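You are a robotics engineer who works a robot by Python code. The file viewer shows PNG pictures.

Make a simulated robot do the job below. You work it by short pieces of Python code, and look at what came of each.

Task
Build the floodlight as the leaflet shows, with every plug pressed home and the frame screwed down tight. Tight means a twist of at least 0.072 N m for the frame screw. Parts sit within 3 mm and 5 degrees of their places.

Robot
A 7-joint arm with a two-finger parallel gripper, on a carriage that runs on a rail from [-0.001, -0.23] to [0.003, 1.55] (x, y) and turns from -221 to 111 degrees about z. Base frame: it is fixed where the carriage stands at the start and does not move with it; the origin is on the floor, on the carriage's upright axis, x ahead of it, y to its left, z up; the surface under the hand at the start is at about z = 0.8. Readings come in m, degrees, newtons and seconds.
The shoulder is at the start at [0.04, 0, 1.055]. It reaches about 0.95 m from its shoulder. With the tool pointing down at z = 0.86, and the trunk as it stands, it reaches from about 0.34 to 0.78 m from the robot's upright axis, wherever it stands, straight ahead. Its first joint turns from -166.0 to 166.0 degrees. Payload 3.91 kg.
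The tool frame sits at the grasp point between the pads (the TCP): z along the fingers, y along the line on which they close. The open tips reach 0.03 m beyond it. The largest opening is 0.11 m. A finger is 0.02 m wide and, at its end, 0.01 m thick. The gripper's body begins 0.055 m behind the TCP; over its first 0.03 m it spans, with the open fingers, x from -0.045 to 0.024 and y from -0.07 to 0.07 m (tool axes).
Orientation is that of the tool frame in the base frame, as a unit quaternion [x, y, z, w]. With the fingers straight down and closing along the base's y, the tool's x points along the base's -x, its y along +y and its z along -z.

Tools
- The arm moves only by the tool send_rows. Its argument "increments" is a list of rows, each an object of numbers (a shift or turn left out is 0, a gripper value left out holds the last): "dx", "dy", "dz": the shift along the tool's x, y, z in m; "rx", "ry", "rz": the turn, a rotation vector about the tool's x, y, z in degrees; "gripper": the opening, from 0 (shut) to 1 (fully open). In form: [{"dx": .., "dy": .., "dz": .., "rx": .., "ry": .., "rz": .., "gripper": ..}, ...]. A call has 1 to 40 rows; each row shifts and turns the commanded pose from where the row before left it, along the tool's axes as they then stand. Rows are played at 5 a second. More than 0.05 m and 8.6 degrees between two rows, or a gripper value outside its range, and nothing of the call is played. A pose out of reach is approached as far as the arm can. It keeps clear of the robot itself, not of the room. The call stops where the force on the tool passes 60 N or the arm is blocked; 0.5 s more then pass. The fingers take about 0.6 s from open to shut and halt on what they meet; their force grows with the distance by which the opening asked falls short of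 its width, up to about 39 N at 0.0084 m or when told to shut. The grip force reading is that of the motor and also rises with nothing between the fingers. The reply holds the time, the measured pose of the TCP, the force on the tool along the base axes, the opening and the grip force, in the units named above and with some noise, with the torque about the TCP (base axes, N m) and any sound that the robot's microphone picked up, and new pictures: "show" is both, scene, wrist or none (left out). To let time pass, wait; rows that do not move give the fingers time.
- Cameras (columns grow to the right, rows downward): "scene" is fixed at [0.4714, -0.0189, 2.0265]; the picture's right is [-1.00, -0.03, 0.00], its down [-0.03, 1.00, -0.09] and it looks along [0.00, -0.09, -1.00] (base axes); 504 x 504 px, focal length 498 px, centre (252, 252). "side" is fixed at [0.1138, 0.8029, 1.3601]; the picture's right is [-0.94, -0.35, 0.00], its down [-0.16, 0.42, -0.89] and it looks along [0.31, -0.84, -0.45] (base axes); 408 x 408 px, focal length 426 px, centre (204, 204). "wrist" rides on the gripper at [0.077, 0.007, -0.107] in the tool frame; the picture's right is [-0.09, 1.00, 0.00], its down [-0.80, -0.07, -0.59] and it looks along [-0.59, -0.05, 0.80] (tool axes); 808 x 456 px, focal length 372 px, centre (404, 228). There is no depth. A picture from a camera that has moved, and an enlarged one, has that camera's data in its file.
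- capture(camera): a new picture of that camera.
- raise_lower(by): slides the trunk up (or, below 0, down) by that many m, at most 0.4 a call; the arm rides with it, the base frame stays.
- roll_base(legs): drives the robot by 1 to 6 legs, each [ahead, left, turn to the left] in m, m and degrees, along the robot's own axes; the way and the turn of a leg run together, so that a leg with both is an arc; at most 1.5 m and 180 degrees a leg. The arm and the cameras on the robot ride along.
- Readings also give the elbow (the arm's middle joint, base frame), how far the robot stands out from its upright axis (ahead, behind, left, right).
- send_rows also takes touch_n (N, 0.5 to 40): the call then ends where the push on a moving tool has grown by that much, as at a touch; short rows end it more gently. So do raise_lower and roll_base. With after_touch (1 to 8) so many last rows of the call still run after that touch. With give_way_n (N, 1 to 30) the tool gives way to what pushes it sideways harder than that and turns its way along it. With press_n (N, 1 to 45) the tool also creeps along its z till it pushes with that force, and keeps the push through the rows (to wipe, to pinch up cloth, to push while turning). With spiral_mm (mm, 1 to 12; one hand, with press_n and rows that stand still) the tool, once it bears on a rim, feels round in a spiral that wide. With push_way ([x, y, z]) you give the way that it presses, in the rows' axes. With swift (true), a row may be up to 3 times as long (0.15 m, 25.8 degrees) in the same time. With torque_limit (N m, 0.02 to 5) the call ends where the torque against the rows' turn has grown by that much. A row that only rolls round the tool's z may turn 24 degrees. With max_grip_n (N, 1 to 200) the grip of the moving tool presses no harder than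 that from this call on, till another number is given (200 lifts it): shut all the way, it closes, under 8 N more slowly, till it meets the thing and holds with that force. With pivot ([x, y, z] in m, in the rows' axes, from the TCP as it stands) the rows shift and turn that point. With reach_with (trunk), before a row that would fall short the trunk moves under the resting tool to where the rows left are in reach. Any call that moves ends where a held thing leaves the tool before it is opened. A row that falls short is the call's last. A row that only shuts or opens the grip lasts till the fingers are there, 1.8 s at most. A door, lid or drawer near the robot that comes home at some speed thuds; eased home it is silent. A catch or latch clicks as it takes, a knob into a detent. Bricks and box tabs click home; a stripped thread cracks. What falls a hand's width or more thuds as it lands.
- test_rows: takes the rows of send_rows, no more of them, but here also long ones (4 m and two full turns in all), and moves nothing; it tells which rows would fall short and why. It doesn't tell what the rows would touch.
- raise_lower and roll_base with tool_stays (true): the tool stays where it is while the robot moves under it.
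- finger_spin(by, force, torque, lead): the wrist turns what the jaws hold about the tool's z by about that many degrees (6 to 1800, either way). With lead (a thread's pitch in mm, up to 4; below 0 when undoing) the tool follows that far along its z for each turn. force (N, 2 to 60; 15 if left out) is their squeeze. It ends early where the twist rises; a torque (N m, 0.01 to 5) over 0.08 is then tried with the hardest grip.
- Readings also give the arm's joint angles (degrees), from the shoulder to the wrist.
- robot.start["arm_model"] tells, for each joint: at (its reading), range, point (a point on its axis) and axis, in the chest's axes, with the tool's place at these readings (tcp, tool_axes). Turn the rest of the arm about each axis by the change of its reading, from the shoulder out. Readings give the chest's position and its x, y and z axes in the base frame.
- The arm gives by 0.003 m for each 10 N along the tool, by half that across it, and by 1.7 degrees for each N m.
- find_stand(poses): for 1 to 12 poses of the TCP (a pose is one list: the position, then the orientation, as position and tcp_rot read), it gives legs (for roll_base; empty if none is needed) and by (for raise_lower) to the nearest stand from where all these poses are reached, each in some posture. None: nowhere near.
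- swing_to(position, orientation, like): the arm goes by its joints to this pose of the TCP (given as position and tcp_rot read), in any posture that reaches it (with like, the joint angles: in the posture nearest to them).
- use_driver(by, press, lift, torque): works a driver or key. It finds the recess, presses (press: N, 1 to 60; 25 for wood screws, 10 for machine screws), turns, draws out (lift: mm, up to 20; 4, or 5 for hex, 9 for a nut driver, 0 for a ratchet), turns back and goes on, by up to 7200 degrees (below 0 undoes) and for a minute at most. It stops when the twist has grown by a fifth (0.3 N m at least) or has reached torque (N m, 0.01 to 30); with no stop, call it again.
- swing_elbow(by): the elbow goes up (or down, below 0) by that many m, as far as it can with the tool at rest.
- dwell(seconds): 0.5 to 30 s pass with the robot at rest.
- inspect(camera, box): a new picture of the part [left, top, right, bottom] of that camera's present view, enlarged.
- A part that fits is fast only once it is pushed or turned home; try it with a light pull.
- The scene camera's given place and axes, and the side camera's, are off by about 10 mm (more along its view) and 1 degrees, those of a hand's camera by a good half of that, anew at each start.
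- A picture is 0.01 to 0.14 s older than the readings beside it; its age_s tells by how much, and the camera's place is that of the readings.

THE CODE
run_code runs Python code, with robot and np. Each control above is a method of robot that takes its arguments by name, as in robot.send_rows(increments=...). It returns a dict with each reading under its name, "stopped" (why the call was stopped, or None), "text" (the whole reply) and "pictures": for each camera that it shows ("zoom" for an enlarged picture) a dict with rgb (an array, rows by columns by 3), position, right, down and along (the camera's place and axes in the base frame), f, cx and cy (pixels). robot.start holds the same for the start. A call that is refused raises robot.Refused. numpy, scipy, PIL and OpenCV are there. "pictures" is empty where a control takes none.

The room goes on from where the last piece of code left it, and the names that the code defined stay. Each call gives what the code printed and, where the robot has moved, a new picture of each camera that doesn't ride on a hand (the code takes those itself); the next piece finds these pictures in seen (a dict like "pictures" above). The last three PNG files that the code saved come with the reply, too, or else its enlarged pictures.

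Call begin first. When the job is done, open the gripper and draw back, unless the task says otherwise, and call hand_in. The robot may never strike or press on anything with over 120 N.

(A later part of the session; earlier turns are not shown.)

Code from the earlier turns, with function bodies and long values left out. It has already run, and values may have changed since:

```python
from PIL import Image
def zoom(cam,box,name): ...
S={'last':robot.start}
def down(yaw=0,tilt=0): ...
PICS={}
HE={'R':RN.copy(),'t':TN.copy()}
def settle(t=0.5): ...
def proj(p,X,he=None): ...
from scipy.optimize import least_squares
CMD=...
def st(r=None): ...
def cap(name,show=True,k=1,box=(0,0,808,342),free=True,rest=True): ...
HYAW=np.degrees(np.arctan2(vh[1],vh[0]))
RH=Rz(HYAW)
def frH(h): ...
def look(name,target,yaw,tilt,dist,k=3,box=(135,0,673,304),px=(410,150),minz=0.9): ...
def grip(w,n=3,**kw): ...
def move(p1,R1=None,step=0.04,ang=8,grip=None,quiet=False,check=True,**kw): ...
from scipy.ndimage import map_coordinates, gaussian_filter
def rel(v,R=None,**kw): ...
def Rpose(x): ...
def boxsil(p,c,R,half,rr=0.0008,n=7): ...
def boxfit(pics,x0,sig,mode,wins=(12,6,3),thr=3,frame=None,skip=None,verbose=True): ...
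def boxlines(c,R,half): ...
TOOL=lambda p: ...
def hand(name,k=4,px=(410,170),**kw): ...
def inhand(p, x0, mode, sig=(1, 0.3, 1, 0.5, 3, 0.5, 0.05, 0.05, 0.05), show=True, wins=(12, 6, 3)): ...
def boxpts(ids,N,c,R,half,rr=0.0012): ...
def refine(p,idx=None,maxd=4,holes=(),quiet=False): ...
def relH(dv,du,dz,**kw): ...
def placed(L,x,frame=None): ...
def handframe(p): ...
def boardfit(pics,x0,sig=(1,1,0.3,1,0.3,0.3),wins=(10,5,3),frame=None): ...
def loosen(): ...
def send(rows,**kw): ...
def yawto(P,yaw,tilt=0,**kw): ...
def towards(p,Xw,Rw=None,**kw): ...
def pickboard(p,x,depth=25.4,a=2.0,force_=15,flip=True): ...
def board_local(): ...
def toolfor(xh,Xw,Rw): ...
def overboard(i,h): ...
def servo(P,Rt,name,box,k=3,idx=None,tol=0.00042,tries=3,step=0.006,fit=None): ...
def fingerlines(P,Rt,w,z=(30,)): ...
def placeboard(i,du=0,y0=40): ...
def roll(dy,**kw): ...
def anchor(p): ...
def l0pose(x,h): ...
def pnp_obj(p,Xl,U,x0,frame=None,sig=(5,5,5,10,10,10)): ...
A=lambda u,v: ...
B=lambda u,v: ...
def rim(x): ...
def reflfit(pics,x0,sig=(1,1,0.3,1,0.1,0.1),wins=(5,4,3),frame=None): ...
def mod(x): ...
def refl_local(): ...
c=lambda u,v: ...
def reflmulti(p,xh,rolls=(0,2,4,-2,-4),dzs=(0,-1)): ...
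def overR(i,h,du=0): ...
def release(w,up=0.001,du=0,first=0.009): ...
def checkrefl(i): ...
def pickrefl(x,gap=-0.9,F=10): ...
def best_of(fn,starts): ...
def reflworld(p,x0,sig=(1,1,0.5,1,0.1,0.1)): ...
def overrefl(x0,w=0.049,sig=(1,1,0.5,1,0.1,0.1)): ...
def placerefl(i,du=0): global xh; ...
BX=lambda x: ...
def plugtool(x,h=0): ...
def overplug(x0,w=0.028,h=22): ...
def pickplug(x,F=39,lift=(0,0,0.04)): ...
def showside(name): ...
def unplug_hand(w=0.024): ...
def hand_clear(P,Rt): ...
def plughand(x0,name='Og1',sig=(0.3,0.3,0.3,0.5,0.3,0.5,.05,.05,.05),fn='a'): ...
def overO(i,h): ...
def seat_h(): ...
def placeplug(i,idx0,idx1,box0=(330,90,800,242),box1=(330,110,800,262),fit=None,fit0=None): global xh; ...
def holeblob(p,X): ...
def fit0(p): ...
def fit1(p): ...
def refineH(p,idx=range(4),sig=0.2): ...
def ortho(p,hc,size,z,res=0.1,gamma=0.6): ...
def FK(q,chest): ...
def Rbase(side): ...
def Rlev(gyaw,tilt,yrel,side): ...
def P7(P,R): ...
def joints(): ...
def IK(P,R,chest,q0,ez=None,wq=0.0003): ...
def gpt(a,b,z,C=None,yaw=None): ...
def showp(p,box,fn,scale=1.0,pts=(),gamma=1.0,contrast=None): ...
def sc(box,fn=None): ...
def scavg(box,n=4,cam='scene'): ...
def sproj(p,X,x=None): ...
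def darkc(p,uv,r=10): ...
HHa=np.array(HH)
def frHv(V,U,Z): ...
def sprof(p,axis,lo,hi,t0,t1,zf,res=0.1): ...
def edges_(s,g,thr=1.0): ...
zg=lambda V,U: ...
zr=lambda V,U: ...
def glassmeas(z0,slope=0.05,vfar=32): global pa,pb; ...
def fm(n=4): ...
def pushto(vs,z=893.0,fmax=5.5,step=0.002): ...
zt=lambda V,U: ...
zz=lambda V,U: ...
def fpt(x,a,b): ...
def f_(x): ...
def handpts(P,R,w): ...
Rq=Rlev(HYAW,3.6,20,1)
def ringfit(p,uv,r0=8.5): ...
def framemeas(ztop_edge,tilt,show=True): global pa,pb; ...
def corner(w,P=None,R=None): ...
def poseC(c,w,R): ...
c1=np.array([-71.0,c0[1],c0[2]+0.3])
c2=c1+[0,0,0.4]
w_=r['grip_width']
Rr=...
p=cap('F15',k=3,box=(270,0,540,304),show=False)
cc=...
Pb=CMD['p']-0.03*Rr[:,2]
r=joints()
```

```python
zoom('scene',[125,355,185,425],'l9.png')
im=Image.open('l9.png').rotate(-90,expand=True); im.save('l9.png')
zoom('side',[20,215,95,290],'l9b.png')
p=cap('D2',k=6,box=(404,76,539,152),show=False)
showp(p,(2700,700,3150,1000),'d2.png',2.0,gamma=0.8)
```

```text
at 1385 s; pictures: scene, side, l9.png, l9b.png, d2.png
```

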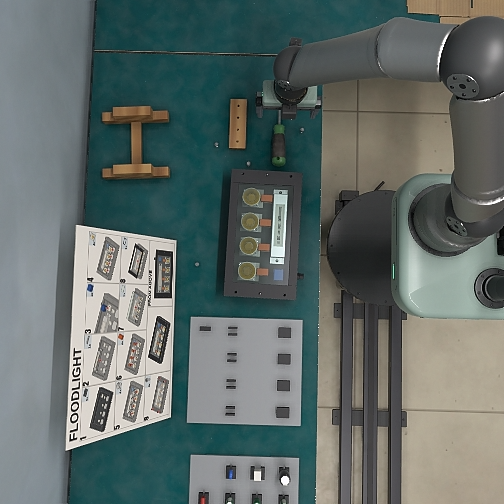

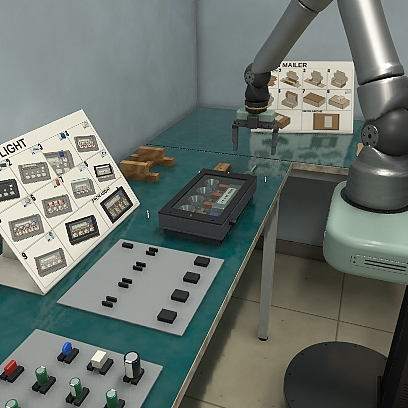

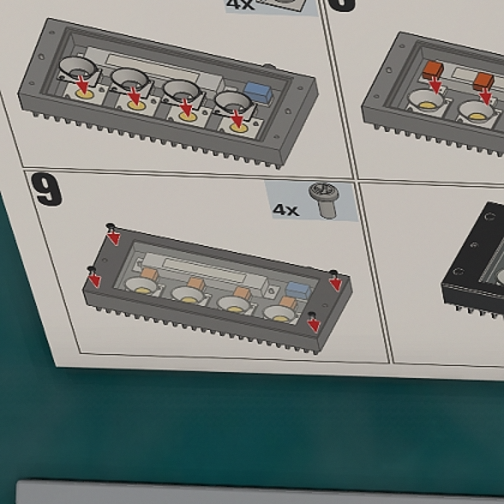

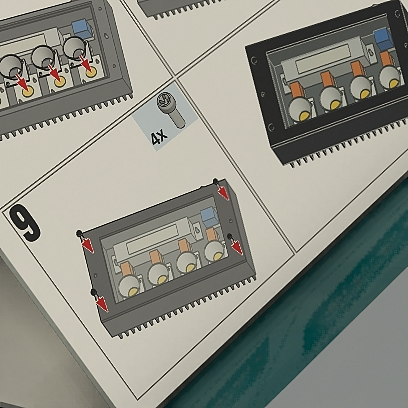

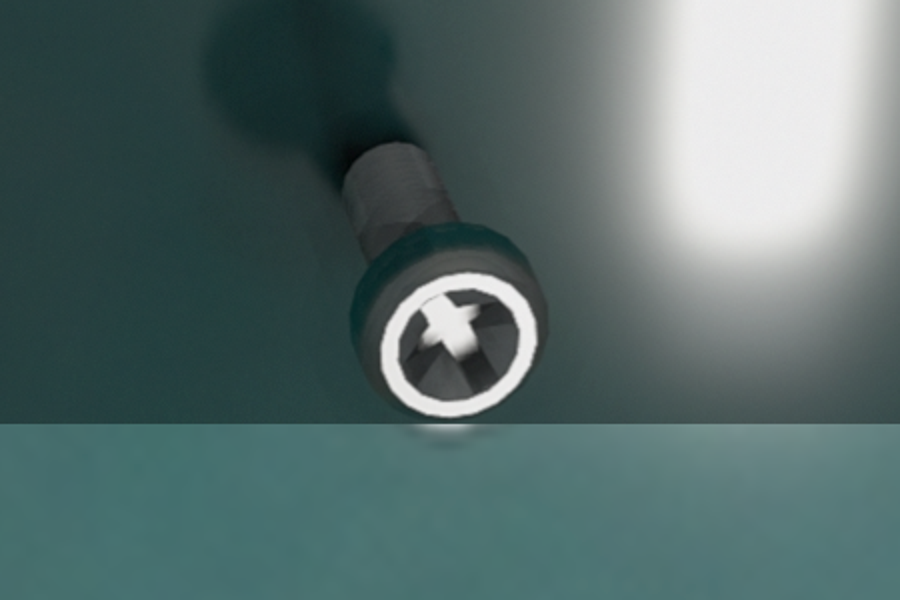

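```python
S['yaw']=90
move(np.array([0.42,-0.42,1.0]),down(90),step=0.02)
Rd=down(HYAW)
yawto(frH([105,0,960]),HYAW)
move(frH([105,0,887.5]),Rd,step=0.01,touch_n=4)
F0=fm()[0]
for v_ in (102,101,100.4,99.8,99.3,98.8,98.3,97.8):
    move(frH([v_,0,887.5]),Rd,step=0.001,quiet=True); F,Mm,r=fm(4); f=RH.T@(F-F0); print(v_,f.round(1),Mm)
    if f[0]>2.5: break
move(frH([105,0,887.5]),Rd,step=0.002,quiet=True)
move(frH([105,0,930]),Rd,step=0.01,quiet=True)
move(frH([160,-60,980]),Rd,step=0.02,quiet=True)
o=framemeas(866.5,0)
```

```text
t 1386.6 p [ 0.4198 -0.4199  1.0006] d_cmd [-0.2  0.1  0.5] ypr [89.8 -0.2  0.1] F [0.8, -0.5, 0.0] M [0.03, -0.01, -0.01] w 0.1097 ff 0.0 stop None
t 1389.5 p [ 0.5443 -0.1644  0.9585] d_cmd [ 0.8  1.9 -1.3] ypr [-2.1  0.1  0.1] F [0.4, -0.9, -0.2] M [-0.03, 0.01, -0.01] w 0.1097 ff 0.1 stop None
t 1392.7 p [ 0.5437 -0.166   0.8876] d_cmd [0.3 0.6 0.1] ypr [-2.1  0.1 -0. ] F [0.8, 0.9, 0.7] M [-0.01, -0.01, -0.01] w 0.1097 ff 0.0 stop None
102 [ 0.3 -0.1 -0. ] [0.01 0.03 0.  ]
101 [ 0.3 -0.   0.2] [-0.04 -0.02  0.  ]
100.4 [0.5 0.1 0.2] [0.01 0.06 0.  ]
99.8 [0.4 0.1 0.4] [-0.01  0.02  0.  ]
99.3 [0.1 0.1 0.4] [ 0.01 -0.01  0.04]
98.8 [ 1.7 -0.1  0.5] [0.01 0.01 0.  ]
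98.3 [3.2 0.3 0.3] [-0.02 -0.05  0.06]
Traceback (most recent call last):
  File "code177", line 13, in <module>
    o=framemeas(866.5,0)
  File "code168", line 22, in framemeas
    c_=ringfit(p_,c_); c_=ringfit(p_,c_[:2])
  File "code168", line 13, in ringfit
    s=least_squares(lambda y: np.hypot(P_[:,0]-y[0],P_[:,1]-y[1])-y[2],[uv[0],uv[1],r0],loss='soft_l1',f_scale=0.3)
  File "code168", line 13, in <lambda>
    s=least_squares(lambda y: np.hypot(P_[:,0]-y[0],P_[:,1]-y[1])-y[2],[uv[0],uv[1],r0],loss='soft_l1',f_scale=0.3)
                                       ~~^^^^^
IndexError: too many indices for array: array is 1-dimensional, but 2 were indexed
at 1407 s; pictures: scene, side, 2508_zoom.png, 2509_zoom.png, 2510_zoom.png
```

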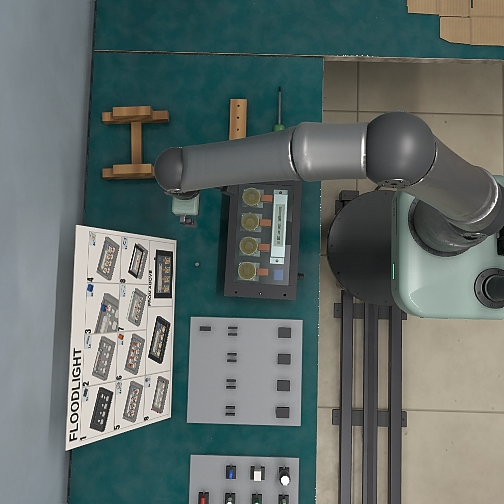

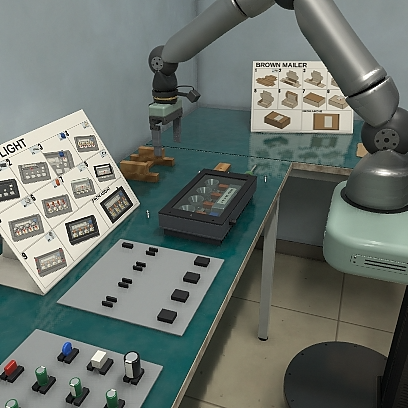

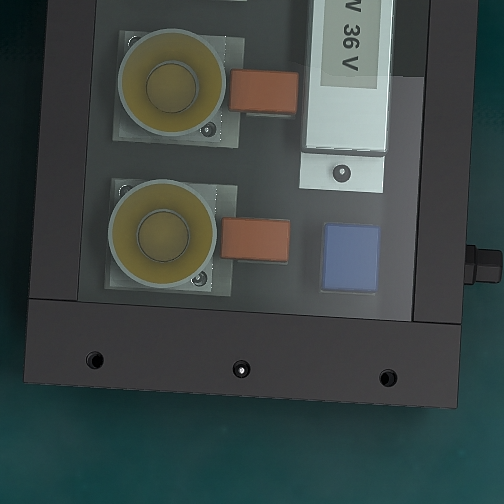

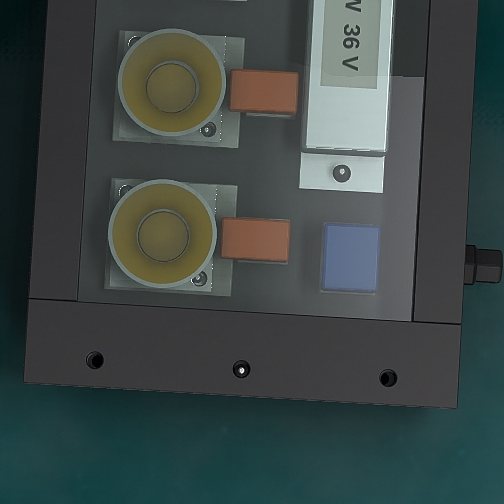

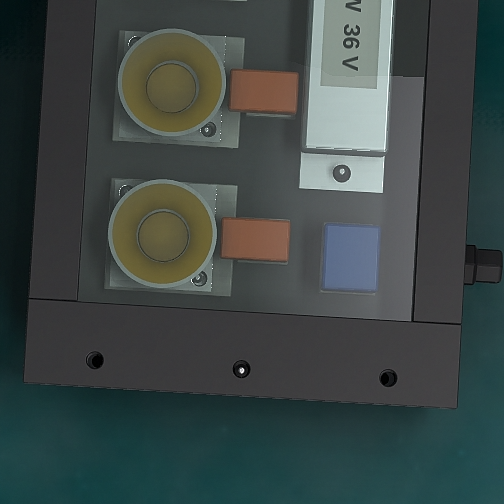

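```python
def sonz(p,uv,z):
    return least_squares(lambda y: sproj(p,[y[0],y[1],z])[0]-np.array(uv),[0.5,-0.1]).x
ps=scavg([167,235,227,295]); Image.fromarray(ps['rgb'].astype(np.uint8)).save('s3.png'); print(ps['rgb'].shape, ps['f'])
g=ps['rgb'][...,0]; m=(g>90); yy,xx=np.nonzero(m); print(xx.mean(),yy.mean(),len(xx))
s3=sonz(ps,(xx.mean(),yy.mean()),0.8195); print(s3)
```

```text
(504, 504, 3) 4184.2
45.08024220463431 235.56889482216076 20974
[ 0.6603 -0.093 ]
at 1407 s; pictures: s3.png
```

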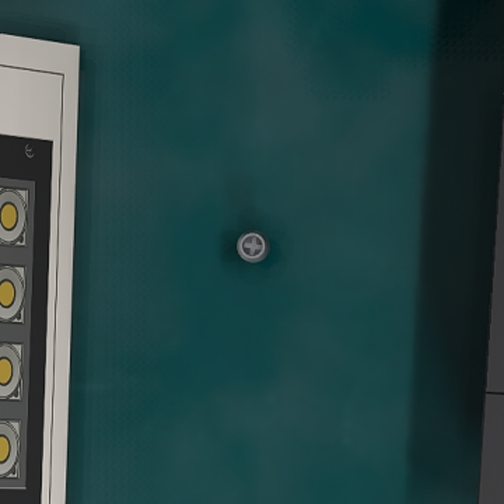

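```python
s3=sonz(ps,(252,245),0.8198); print(s3)
ZT=799.6
def screwlines(Xtip,ax=np.array([0,0,1.0])):
    e1=np.cross(ax,[0,1,0]); e1/=np.linalg.norm(e1); e2=np.cross(ax,e1)
    L=[]
    for r_,h_ in ((2.5,0),(4.5,16),(4.5,18.3),(3.4,20)):
        for a_ in np.arange(0,2*np.pi,np.pi/8):
            L.append(Xtip+(r_*(np.cos(a_)*e1+np.sin(a_)*e2)+h_*ax)/1000)
    return np.array(L)
def shotscrew(name,Xtip,k=6,half=170,scale=2.2,marks=True):
    p=cap(name,k=k,box=(338,114,472,228-1),show=False) if False else cap(name,k=k,box=(337,100,471,176),show=False)
    return p
grip(0.020,n=3)
Rs=down(0); S['yaw']=HYAW
yawto(np.array([s3[0],s3[1],0.93]),0)
move(np.array([s3[0],s3[1],0.858]),Rs,step=0.01,touch_n=3)
def zpic(box=(345,110,475,200)):
    r=robot.inspect(camera='wrist',box=list(box)); return r['pictures']['zoom']
z=zpic(); print({k:(v.shape if k=='rgb' else v) for k,v in z.items()})
Image.fromarray(z['rgb']).save('z.png')
p=cap('C1',k=1,box=(0,0,808,456),show=False); print([k for k in p.keys()]); print(HE)
print(proj(p,np.array([s3[0],s3[1],0.8198])))
```

```text
[ 0.6012 -0.0917]
t 1409.9 p [ 0.5996 -0.0905  0.9296] d_cmd [-1.4  1.1 -0.4] ypr [-0.   0.2 -0.2] F [0.1, -0.8, 0.1] M [0.02, -0.01, -0.01] w 0.0197 ff 0.1 stop None
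t 1413.1 p [ 0.6021 -0.0912  0.8573] d_cmd [ 0.8  0.4 -0.6] ypr [-0.   0.2 -0.1] F [0.8, 0.9, 0.1] M [0.02, 0.0, -0.01] w 0.0197 ff 0.1 stop None
{'position': array([ 0.524 , -0.0845,  0.9628]), 'right': array([ 0.0894,  0.996 , -0.0035]), 'down': array([ 0.803 , -0.07  ,  0.5919]), 'along': array([ 0.5892, -0.0557, -0.806 ]), 'f': 1884.4, 'cx': 373.6, 'cy': 597.9, 'age_s': 0.032, 'rgb': (456, 808, 3)}
['position', 'right', 'down', 'along', 'f', 'cx', 'cy', 'age_s', 'rgb', 'cam', 'rd', 'tp', 'tR', 'est', 'sp', 'sr', 'w', 'lo', 'k']
{'R': array([[-0.0989, -0.7987, -0.5935],
       [ 0.9951, -0.0782, -0.0606],
       [ 0.002 , -0.5966,  0.8025]]), 't': array([ 0.0811,  0.005 , -0.1005])}
[[411.6111 187.7709]]
at 1414 s; pictures: scene, side, z.png
```

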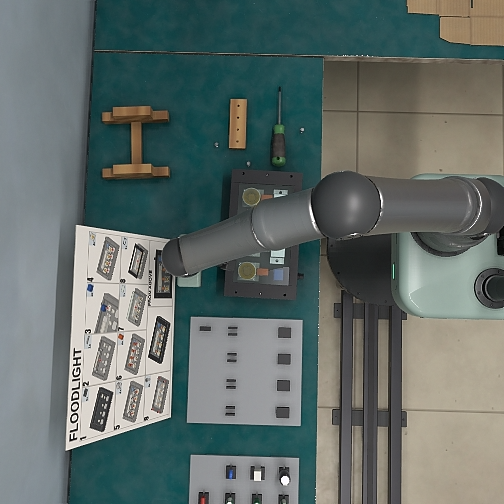

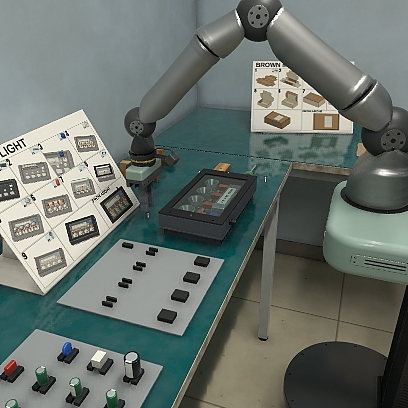

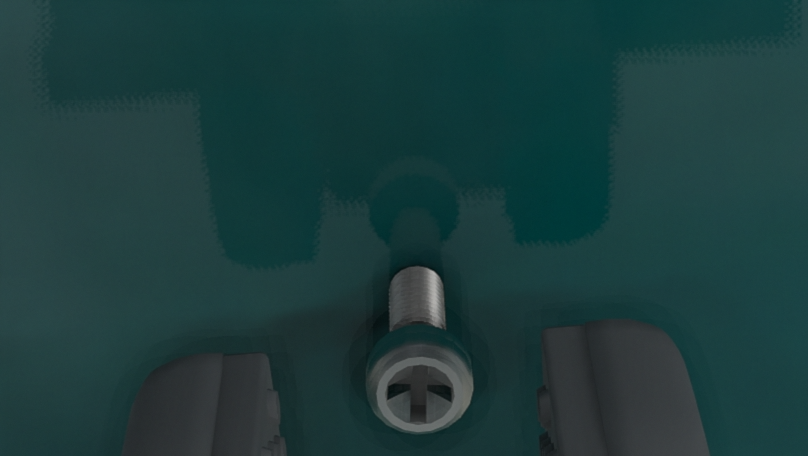

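```python
def zt(box=(344,142,479,218),n=3):
    ps=[robot.inspect(camera='wrist',box=list(box))['pictures']['zoom'] for i in range(n)]
    p=dict(ps[0]); p['rgb']=np.mean([q['rgb'].astype(float) for q in ps],0); return p
def tproj(z,X):
    d=(np.atleast_2d(X)/1000-HE['t'])@HE['R']
    return np.c_[z['cx']+z['f']*d[:,0]/d[:,2],z['cy']+z['f']*d[:,1]/d[:,2]]
def tonz(z,uv,zz):
    d=HE['R']@np.array([(uv[0]-z['cx'])/z['f'],(uv[1]-z['cy'])/z['f'],1]); o=HE['t']*1000
    return o+d*(zz-o[2])/d[2]
def tcirc(c,r,n=24): 
    a=np.arange(n)*2*np.pi/n; return np.array(c)+np.c_[r*np.cos(a),r*np.sin(a),0*a]
z=zt(); print(z['f'],z['cx'],z['cy'])
ztab=858.0-ZT
pts=np.vstack([tcirc([0,0,ztab],2.5),tcirc([0,0,ztab-20],3.6),tcirc([0,0,ztab-16],4.75)])
showp(z,(280,40,540,380),'z.png',3.0,tproj(z,pts),gamma=0.6)
```

```text
2226.0 359.1 515.3
at 1414 s; pictures: z.png
```

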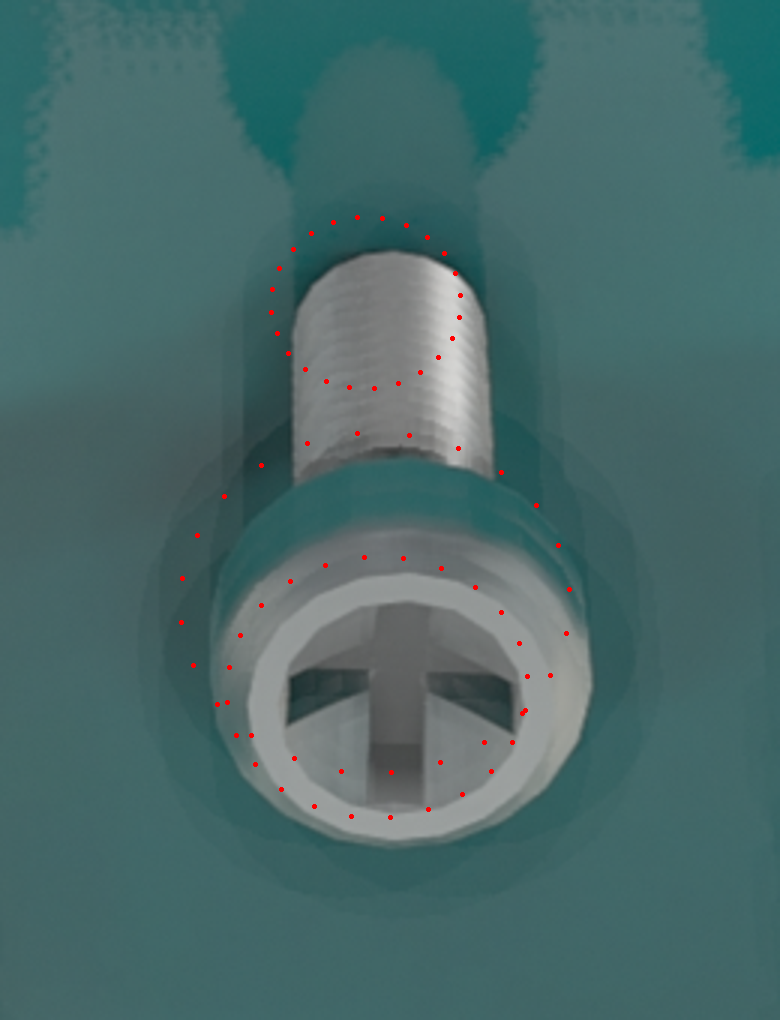

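```python
def ringscore(z,c,radii,G):
    s=0
    for r_ in radii:
        a=tproj(z,tcirc(c,r_+0.09,48)); b=tproj(z,tcirc(c,r_-0.09,48))
        d=map_coordinates(G,[a[:,1],a[:,0]],order=1,mode='nearest')-map_coordinates(G,[b[:,1],b[:,0]],order=1,mode='nearest')
        s+=np.minimum(np.abs(d),0.25).mean()
    return s
def fitring(z,ztop,c0=(0,0),span=2.0,radii=(3.6,2.78)):
    G=np.log(gaussian_filter(z['rgb'].mean(2),0.7)+10)
    best=(-1,None); c0=np.array(c0,float)
    for sp,stp in ((span,0.125),(0.15,0.03)):
        for dx in np.arange(-sp,sp+1e-6,stp):
            for dy in np.arange(-sp,sp+1e-6,stp):
                c=np.r_[c0+[dx,dy],ztop]; s=ringscore(z,c,radii,G)
                if s>best[0]: best=(s,c)
        c0=best[1][:2]
    return best[1],best[0]
def showscrew(z,c,fn='z.png',scale=2.5):
    pts=np.vstack([tcirc(c+[0,0,19.6],2.5,16),tcirc(c,3.6,16),tcirc(c+[0,0,3.8],4.5,16)])
    uv=tproj(z,c)[0].astype(int)
    box=(max(uv[0]-130,0),max(uv[1]-220,0),min(uv[0]+130,808),min(uv[1]+90,456))
    showp(z,box,fn,scale,tproj(z,pts),gamma=0.6)
c,s=fitring(z,858.0-819.7); print(c,s)
def shifttool(dx,dy,dz=0,**kw):
    move(CMD['p']+CMD['R']@np.array([dx,dy,dz])/1000,CMD['R'],**kw)
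shifttool(c[0],c[1],0,quiet=True)
Pk=CMD['p'].copy(); Pk[2]=(ZT+9+30)/1000
move(Pk,Rs,step=0.003,touch_n=2.5)
BZ=(344,165,479,241)
z=zt(BZ); c,s=fitring(z,Pk[2]*1000-819.7); print(c,s)
showscrew(z,c)
showp(z,(0,0,808,456),'z2.png',1.2,gamma=0.6)
```

```text
[-0.5  0.5 38.3] 0.32799012108025316
t 1415.9 p [ 0.6033 -0.0903  0.8388] d_cmd [1.3 0.7 0.2] ypr [-0.   0.2 -0.1] F [0.0, 0.4, -0.1] M [0.0, 0.01, 0.01] w 0.0197 ff 0.1 stop None
[-0.25 -0.53 18.9 ] 0.40241223064231413
at 1416 s; pictures: scene, side, z.png, z2.png
```

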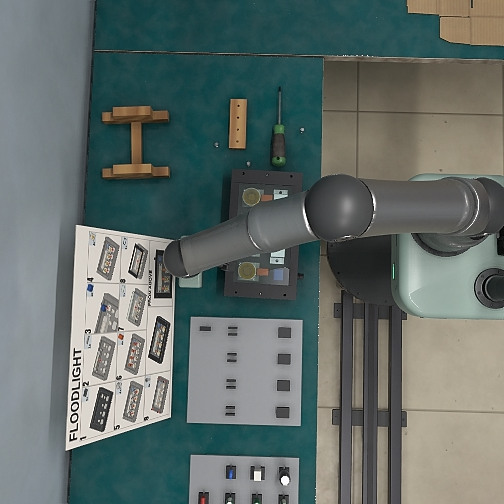

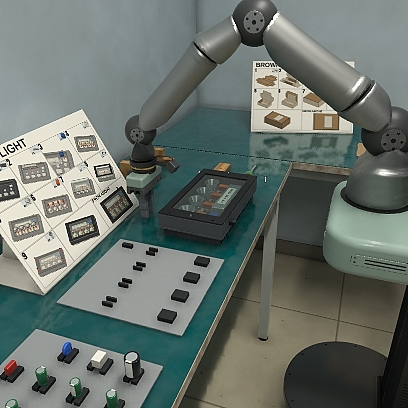

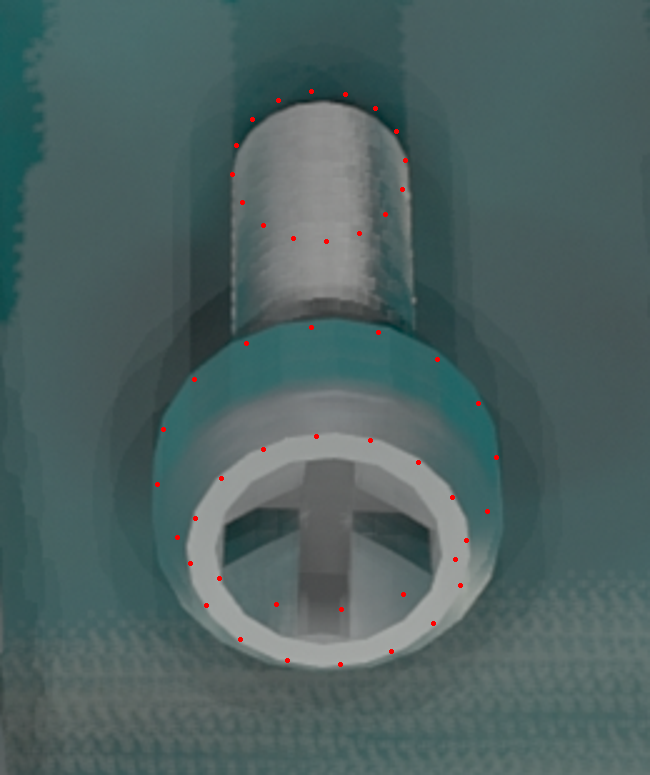

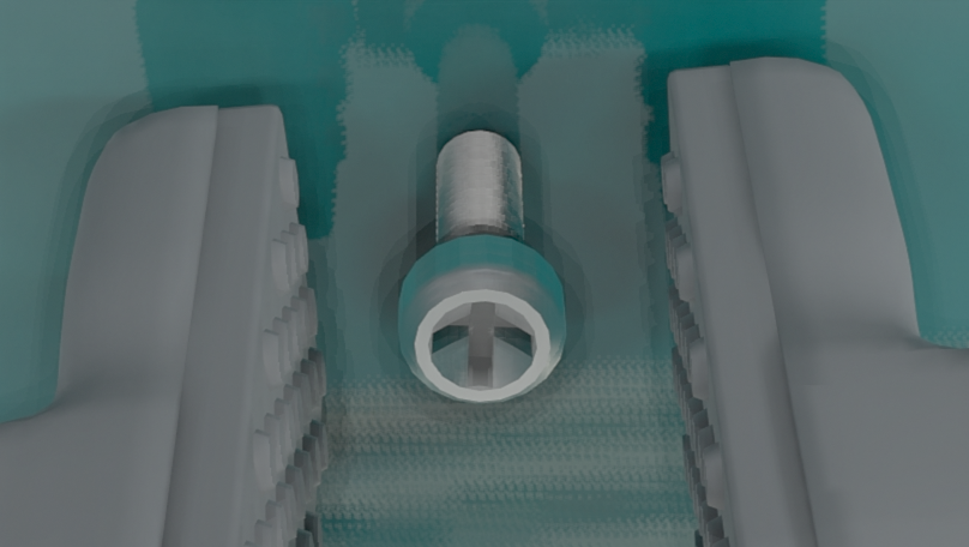

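```python
RAD=(3.68,2.85)
def centre_on(ztopw,tol=0.22,nmax=5,box=BZ,show=True):
    for i in range(nmax):
        z=zt(box); c,s=fitring(z,CMD['p'][2]*1000-ztopw,radii=RAD); print('  off',c.round(2),round(s,2))
        if abs(c[1])<tol and abs(c[0])<tol*1.6: break
        shifttool(c[0]*0.9,c[1]*0.9,quiet=True); settle(0.4)
    if show: showscrew(z,c)
    return c
c=centre_on(819.7,show=False)
r=grip(0.0125,n=3)
r=grip(0.005,n=4); st()
z=zt(BZ); c1_,s=fitring(z,CMD['p'][2]*1000-819.7,radii=RAD); print(c1_,s)
zs=CMD['p'][2]*1000-819.7
rel([0,0,0.003]); 
z=zt(BZ); c2_,s=fitring(z,zs,radii=RAD); print(c2_,s)
showscrew(z,c2_)
zoom('side',[125,180,175,230],'d.png')
```

```text
off [-0.25 -0.53 18.92] 0.47
Traceback (most recent call last):
  File "code182", line 9, in <module>
    c=centre_on(819.7,show=False)
  File "code182", line 6, in centre_on
    shifttool(c[0]*0.9,c[1]*0.9,quiet=True); settle(0.4)
                                             ~~~~~~^^^^^
  File "code12", line 3, in settle
    return upd(robot.dwell(seconds=t))
               ~~~~~~~~~~~^^^^^^^^^^^
Refused: 0.4 is not a number from 0.5 to 30
at 1416 s; pictures: scene, side, 2534_zoom.png, 2535_zoom.png, 2536_zoom.png
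```

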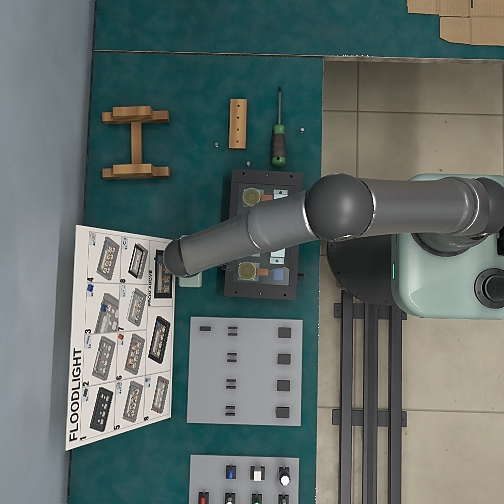

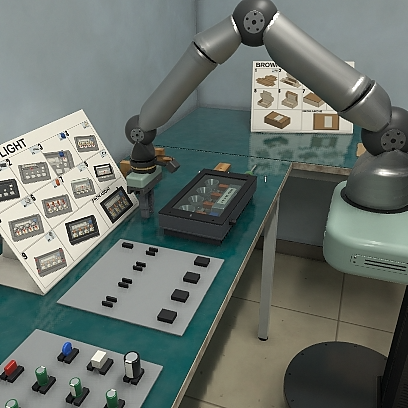

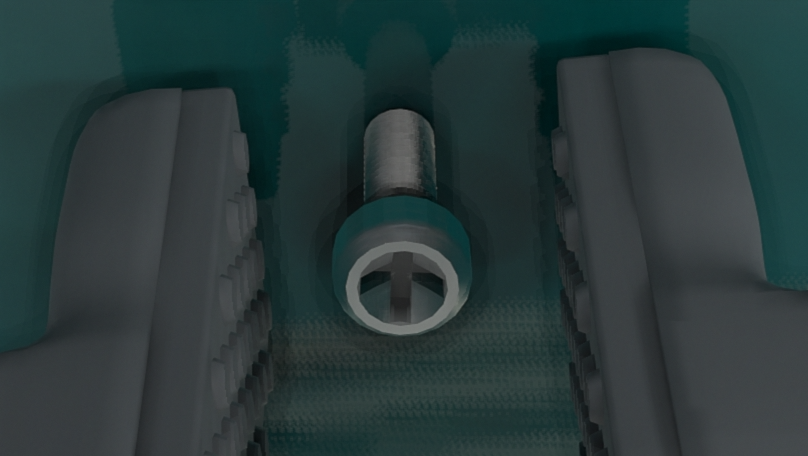

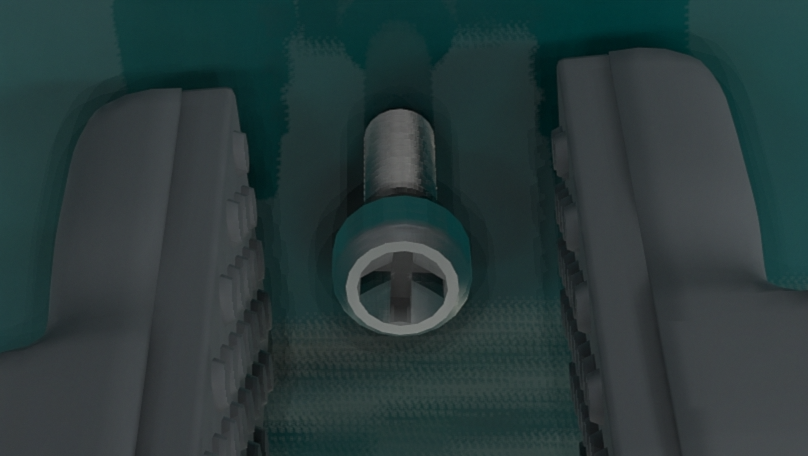

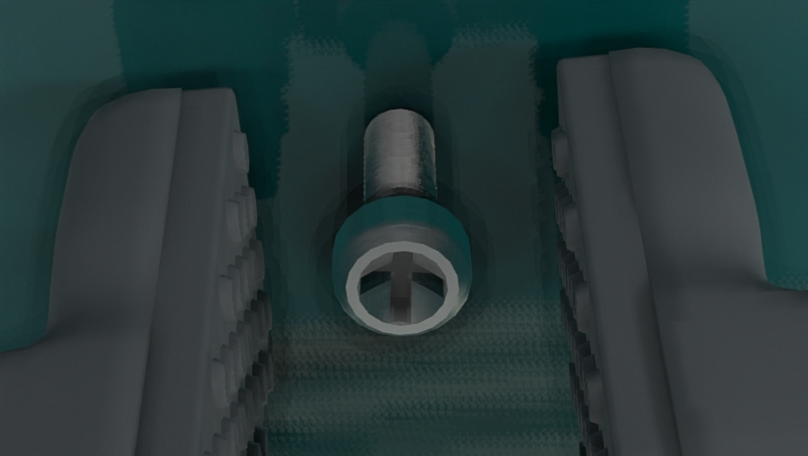

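```python
def centre_on(ztopw,tol=0.22,nmax=5,box=BZ,show=True):
    for i in range(nmax):
        settle(0.5)
        z=zt(box); c,s=fitring(z,CMD['p'][2]*1000-ztopw,radii=RAD); print('  off',c.round(2),round(s,2))
        if abs(c[1])<tol and abs(c[0])<tol*1.6: break
        if i<nmax-1: shifttool(c[0]*0.9,c[1]*0.9,quiet=True)
    if show: showscrew(z,c)
    return c
c=centre_on(819.7,show=False)
r=grip(0.0125,n=3)
r=grip(0.005,n=4); st()
z=zt(BZ); c1_,s=fitring(z,CMD['p'][2]*1000-819.7,radii=RAD); print(c1_,s)
zs=CMD['p'][2]*1000-819.7
rel([0,0,0.003]); 
z=zt(BZ); c2_,s=fitring(z,zs,radii=RAD); print(c2_,s)
showscrew(z,c2_)
zoom('side',[125,180,175,230],'d.png')
```

```text
off [-0.16  0.5  18.92] 0.47
  off [-0.16  0.5  18.92] 0.48
  off [-0.22 -0.53 18.92] 0.47
  off [ 1.22 -0.03 18.92] 0.48
  off [ 0.22  0.   18.92] 0.48
t 1423.3 p [ 0.6026 -0.0913  0.8382] d_cmd [ 1.  -0.2 -0.4] ypr [-0.   0.2 -0.1] F [0.15, -0.12, 0.15] M [-0.01, -0.01, 0.01] w 0.0083 ff 13.0 stop None
[ 0.22   -0.065  18.9164] 0.47787005043165987
t 1423.9 p [ 0.6027 -0.0908  0.8422] d_cmd [1.1 0.3 0.6] ypr [-0.   0.2 -0.1] F [0.6, -0.3, 0.0] M [0.01, 0.01, 0.01] w 0.0083 ff 13.6 stop None
[ 0.25   -0.095  18.9164] 0.4798200545207101
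at 1424 s; pictures: scene, side, z.png, d.png
```

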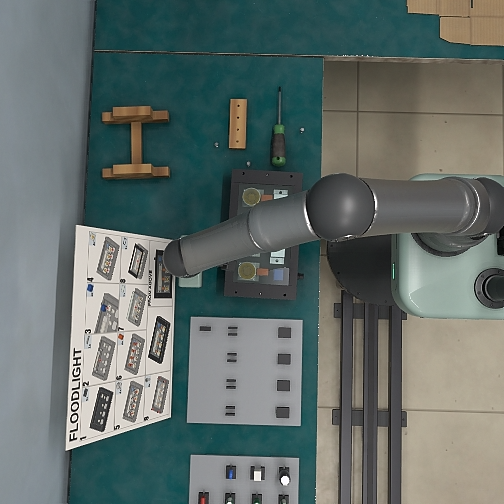

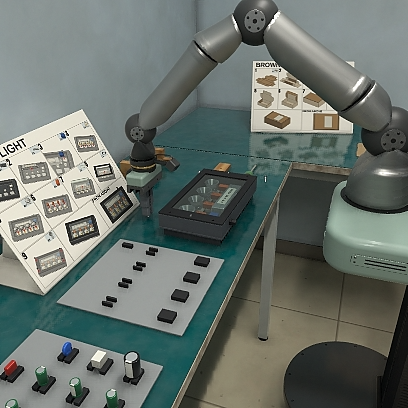

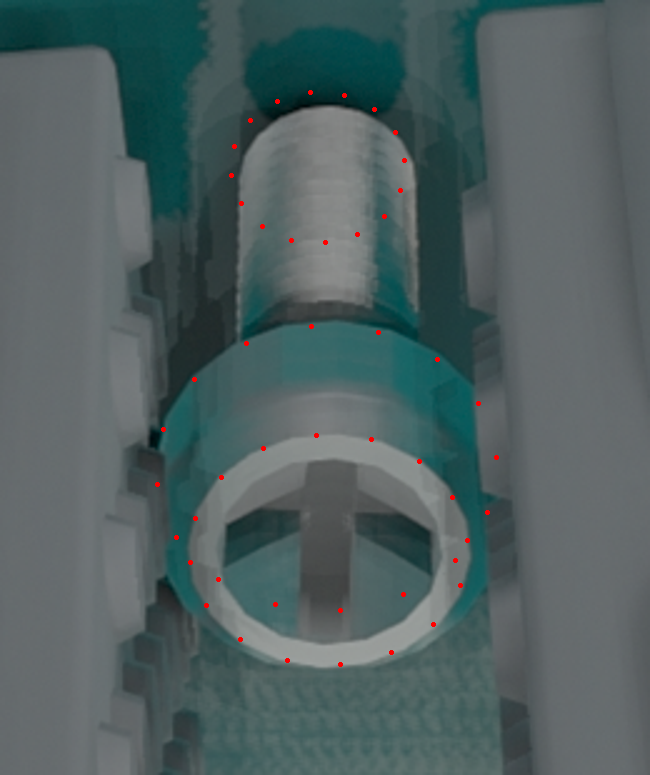

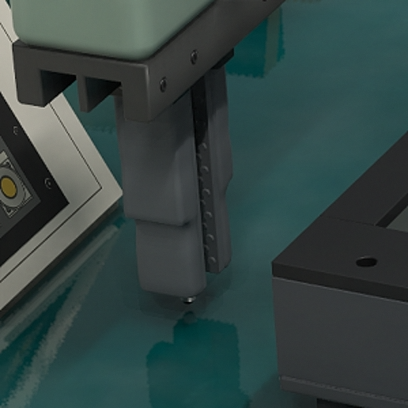

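```python
ZF=866.5
def fithole(z,zz,c0=(0,0),span=2.5,radii=(3.35,)):
    return fitring(z,zz,c0,span,radii)
move(np.r_[CMD['p'][:2],0.930],Rs,step=0.01)
H3=HHa[3].copy()
move(np.r_[H3[:2],0.930],Rs,step=0.012)
z=zt(BZ); c2_,s=fitring(z,zs,radii=RAD); print('in hand',c2_,s)
S['yaw']=0
yawto(np.r_[H3[:2],0.9175],90); r=joints()
yawto(np.r_[H3[:2],0.9175],175); r=joints()
settle(0.5)
z=zt(BZ); c2_,s=fitring(z,zs,radii=RAD); print('in hand',c2_,s)
BH=(344,130,479,206)
z=zt(BH); ch_,s=fithole(z,CMD['p'][2]*1000-ZF); print('hole',ch_,s)
showp(z,(270,60,540,400),'z.png',2.6,tproj(z,np.vstack([tcirc(ch_,3.35,16),tcirc(ch_+[0,0,4.8],2.75,16)])),gamma=0.5)
zoom('side',[140,180,200,240],'d.png')
```

```text
t 1426.0 p [ 0.6022 -0.0911  0.9302] d_cmd [0.6 0.  0.2] ypr [-0.   0.2 -0.1] F [-0.2, 0.0, -0.7] M [0.0, 0.01, 0.02] w 0.0083 ff 13.3 stop None
t 1428.5 p [ 0.5058 -0.0283  0.9302] d_cmd [ 0.4 -1.4  0.2] ypr [-0.   0.2 -0.1] F [-0.7, 0.2, -0.3] M [0.01, 0.03, 0.0] w 0.0083 ff 13.1 stop None
in hand [ 0.22   -0.095  18.9164] 0.4569841900418386
t 1431.3 p [ 0.507  -0.0266  0.9198] d_cmd [1.5 0.2 2.1] ypr [89.8  0.   0.2] F [0.3, 1.0, 0.3] M [-0.01, 0.01, -0.02] w 0.0083 ff 13.3 stop None
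q [1.1, 34.0, 27.6, 107.1, -21.8, 44.2, -51.5] elbow [0.28, -0.1865, 1.3563] wrist [ 0.505 -0.027  1.124] base [0.0005, -0.1956, -0.1] chest [-0.0007, -0.2004, 1.0613]
t 1434.2 p [ 0.5066 -0.0292  0.9187] d_cmd [ 1.2 -2.4  1.2] ypr [175.3   0.    0.1] F [-1.5, -0.1, -0.4] M [0.0, -0.04, 0.02] w 0.0083 ff 13.1 stop None
q [14.9, 40.4, 47.0, 107.0, -38.5, 49.9, -123.7] elbow [0.3011, -0.242, 1.3322] wrist [ 0.505 -0.027  1.124] base [0.0005, -0.1956, -0.1] chest [-0.0007, -0.2004, 1.0613]
in hand [ 0.25   -0.03   18.9164] 0.28864692614620097
hole [-0.19  0.   51.  ] 0.21931366442362896
at 1435 s; pictures: scene, side, z.png, d.png
```

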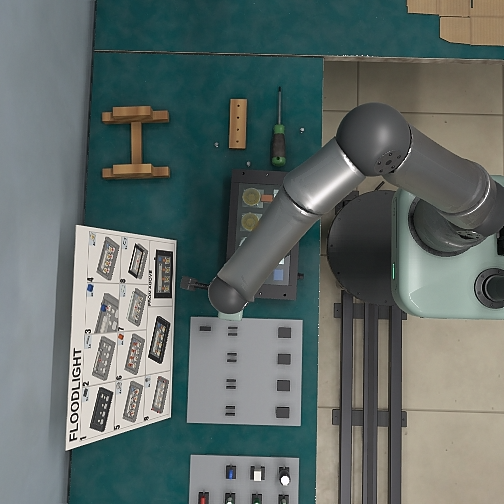

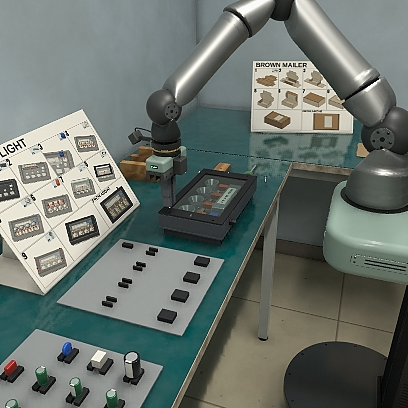

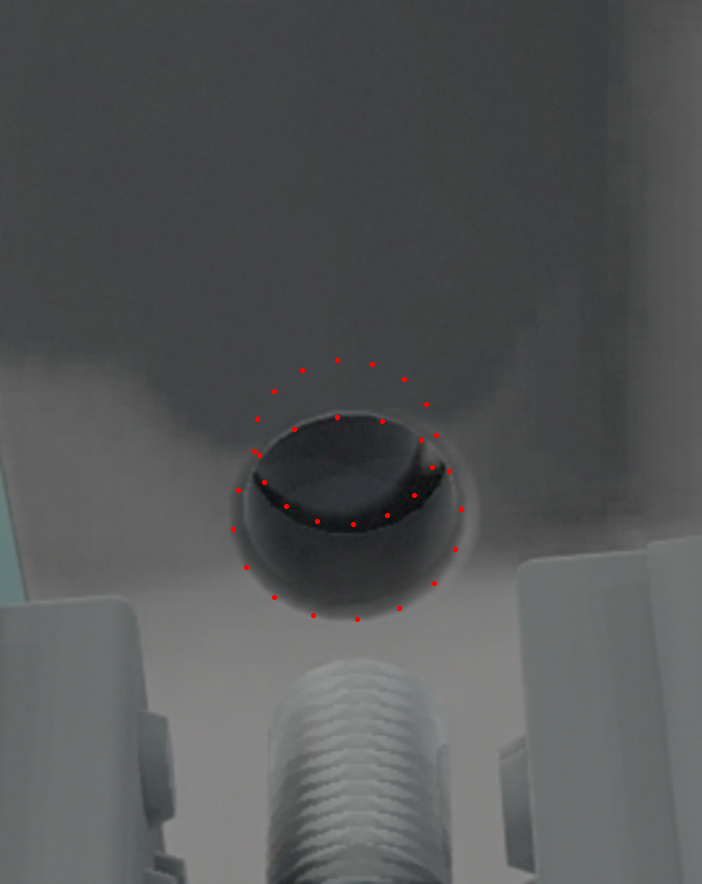

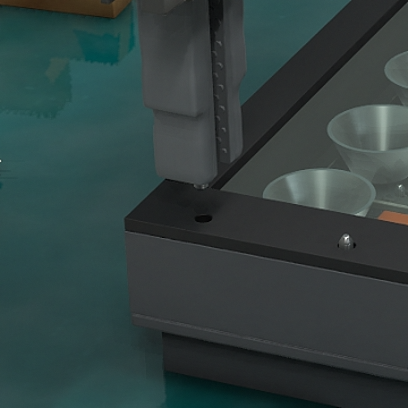

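```python
Rs=CMD['R'].copy()
shifttool(-0.3,0,0,quiet=True)
Pxy=CMD['p'][:2].copy()
move(np.r_[Pxy,0.9085],Rs,step=0.002,quiet=True)
F0=fm(5)[0]
z=zt(BH); ch_,s=fithole(z,CMD['p'][2]*1000-ZF); print('hole',ch_,s)
showp(z,(270,100,540,440),'z.png',2.6,tproj(z,tcirc(ch_,3.35,16)),gamma=0.5)
def lower(zs_,fmax=2.5):
    for z_ in zs_:
        move(np.r_[Pxy,z_/1000],CMD['R'],step=0.001,quiet=True); F,Mm,r=fm(3); f=CMD['R'].T@(F-F0)
        print(round(z_,1),'F tool',f.round(1),'z',r['position'][2],r['grip_width'],[l for l in r['text'].split('\n') if 'heard' in l])
        if -f[2]>fmax: return z_
    return None
zc=lower(np.arange(906.5,897.4,-0.75))
z=zt(BZ); c2_,s=fitring(z,zs,radii=RAD); print('in hand',c2_,s)
showp(z,(270,20,540,400),'z2.png',2.4,tproj(z,tcirc(c2_,3.68,16)),gamma=0.5)
zoom('side',[140,180,200,240],'d.png')
```

```text
hole [ 0.44   -0.095  42.0156] 0.17031696700596918
906.5 F tool [-0.   0.2 -0.1] z 0.9068 0.0083 []
905.8 F tool [-0.4 -0.   0.1] z 0.9065 0.0083 []
905.0 F tool [ 0.4 -0.1  0.2] z 0.9046 0.0083 []
904.2 F tool [-0.1  0.2  0.2] z 0.9046 0.0083 []
903.5 F tool [0.2 0.  0.2] z 0.9043 0.0083 []
902.8 F tool [-0.3  0.1 -0.1] z 0.903 0.0083 []
902.0 F tool [-0.4 -0.2  0.1] z 0.9028 0.0083 []
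901.2 F tool [ 0.2  0.2 -0.1] z 0.9028 0.0083 []
900.5 F tool [ 0.4  0.2 -0.1] z 0.9013 0.0083 []
899.8 F tool [-0.2 -0.1  0. ] z 0.8989 0.0083 []
899.0 F tool [ 0.2 -0.1  0.1] z 0.8991 0.0083 []
898.2 F tool [0.  0.3 0.2] z 0.8992 0.0083 []
897.5 F tool [ 0.2 -0.2 -0.1] z 0.8981 0.0083 []
in hand [ 0.25   -0.03   18.9164] 0.2665579584500495
at 1452 s; pictures: scene, side, z.png, z2.png, d.png
```

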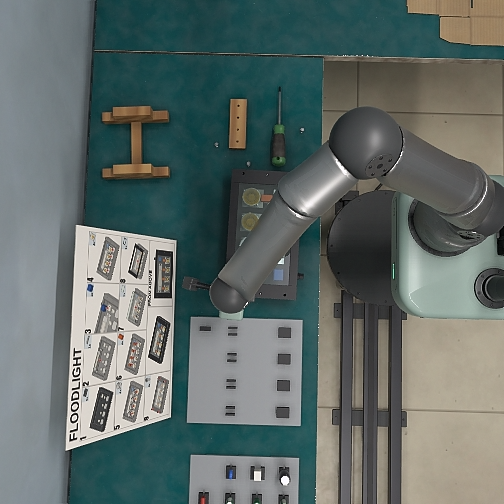

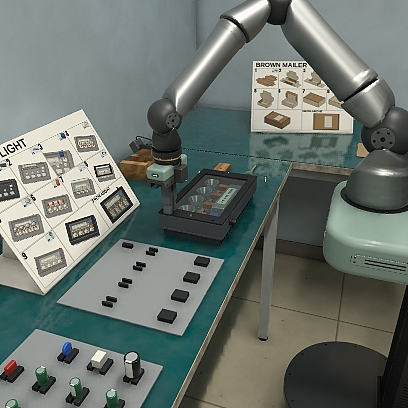

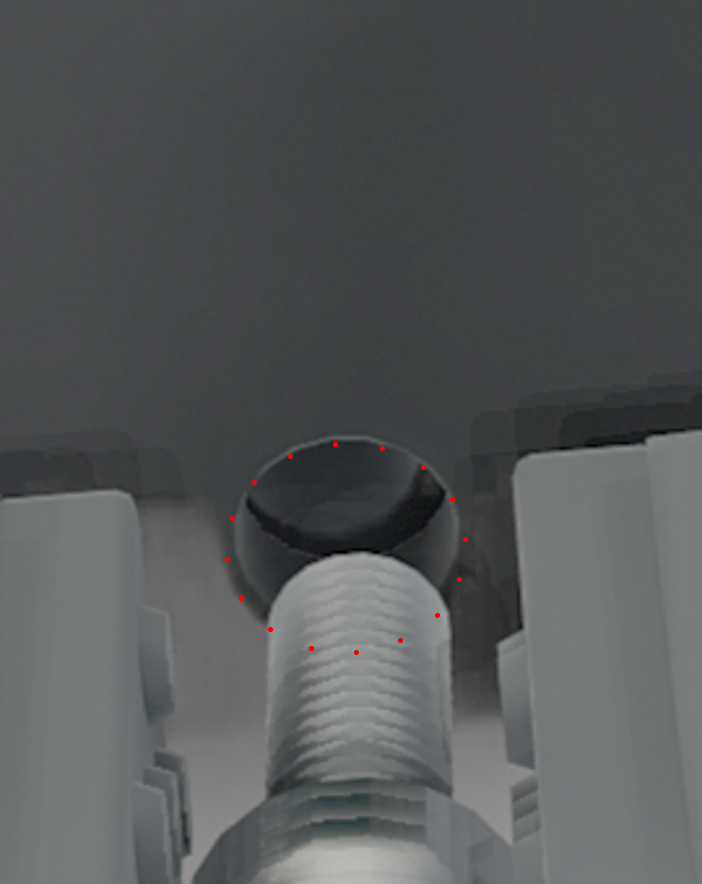

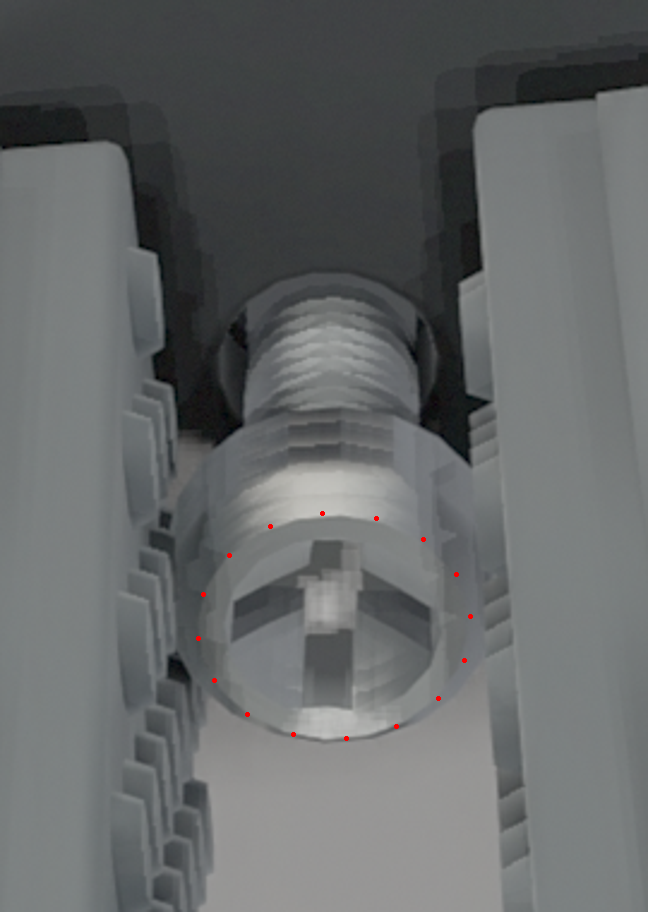

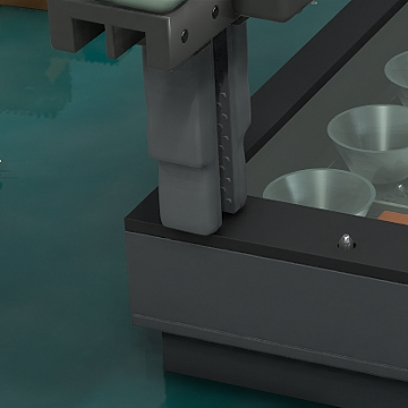

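```python
r=grip(0.0115,n=4); st()
def headz(z,c0=(0,0),zr=(16,30)):
    G=np.log(gaussian_filter(z['rgb'].mean(2),0.7)+10); best=(-1,None)
    for zz in np.arange(zr[0],zr[1],0.15):
        for dy in np.arange(-1.2,1.21,0.1):
            c=np.array([c0[0],c0[1]+dy,zz]); s=ringscore(z,c,RAD,G)
            if s>best[0]: best=(s,c)
    return best[1],best[0]
z=zt(BZ); c,s=headz(z,(0.3,0)); print(c,s,'head top world',CMD['p'][2]*1000-c[2])
showp(z,(270,20,540,400),'z2.png',2.4,tproj(z,tcirc(c,3.68,16)),gamma=0.5)
```

```text
t 1453.6 p [ 0.5054 -0.0279  0.8982] d_cmd [ 0.3 -1.2  0.7] ypr [175.2   0.    0.1] F [0.2, -0.06, -0.01] M [-0.04, -0.02, -0.03] w 0.0111 ff 0.1 stop None
[ 0.3  -0.5  24.55] 0.39004475466911137 head top world 872.95
at 1454 s; pictures: scene, side, z2.png
```

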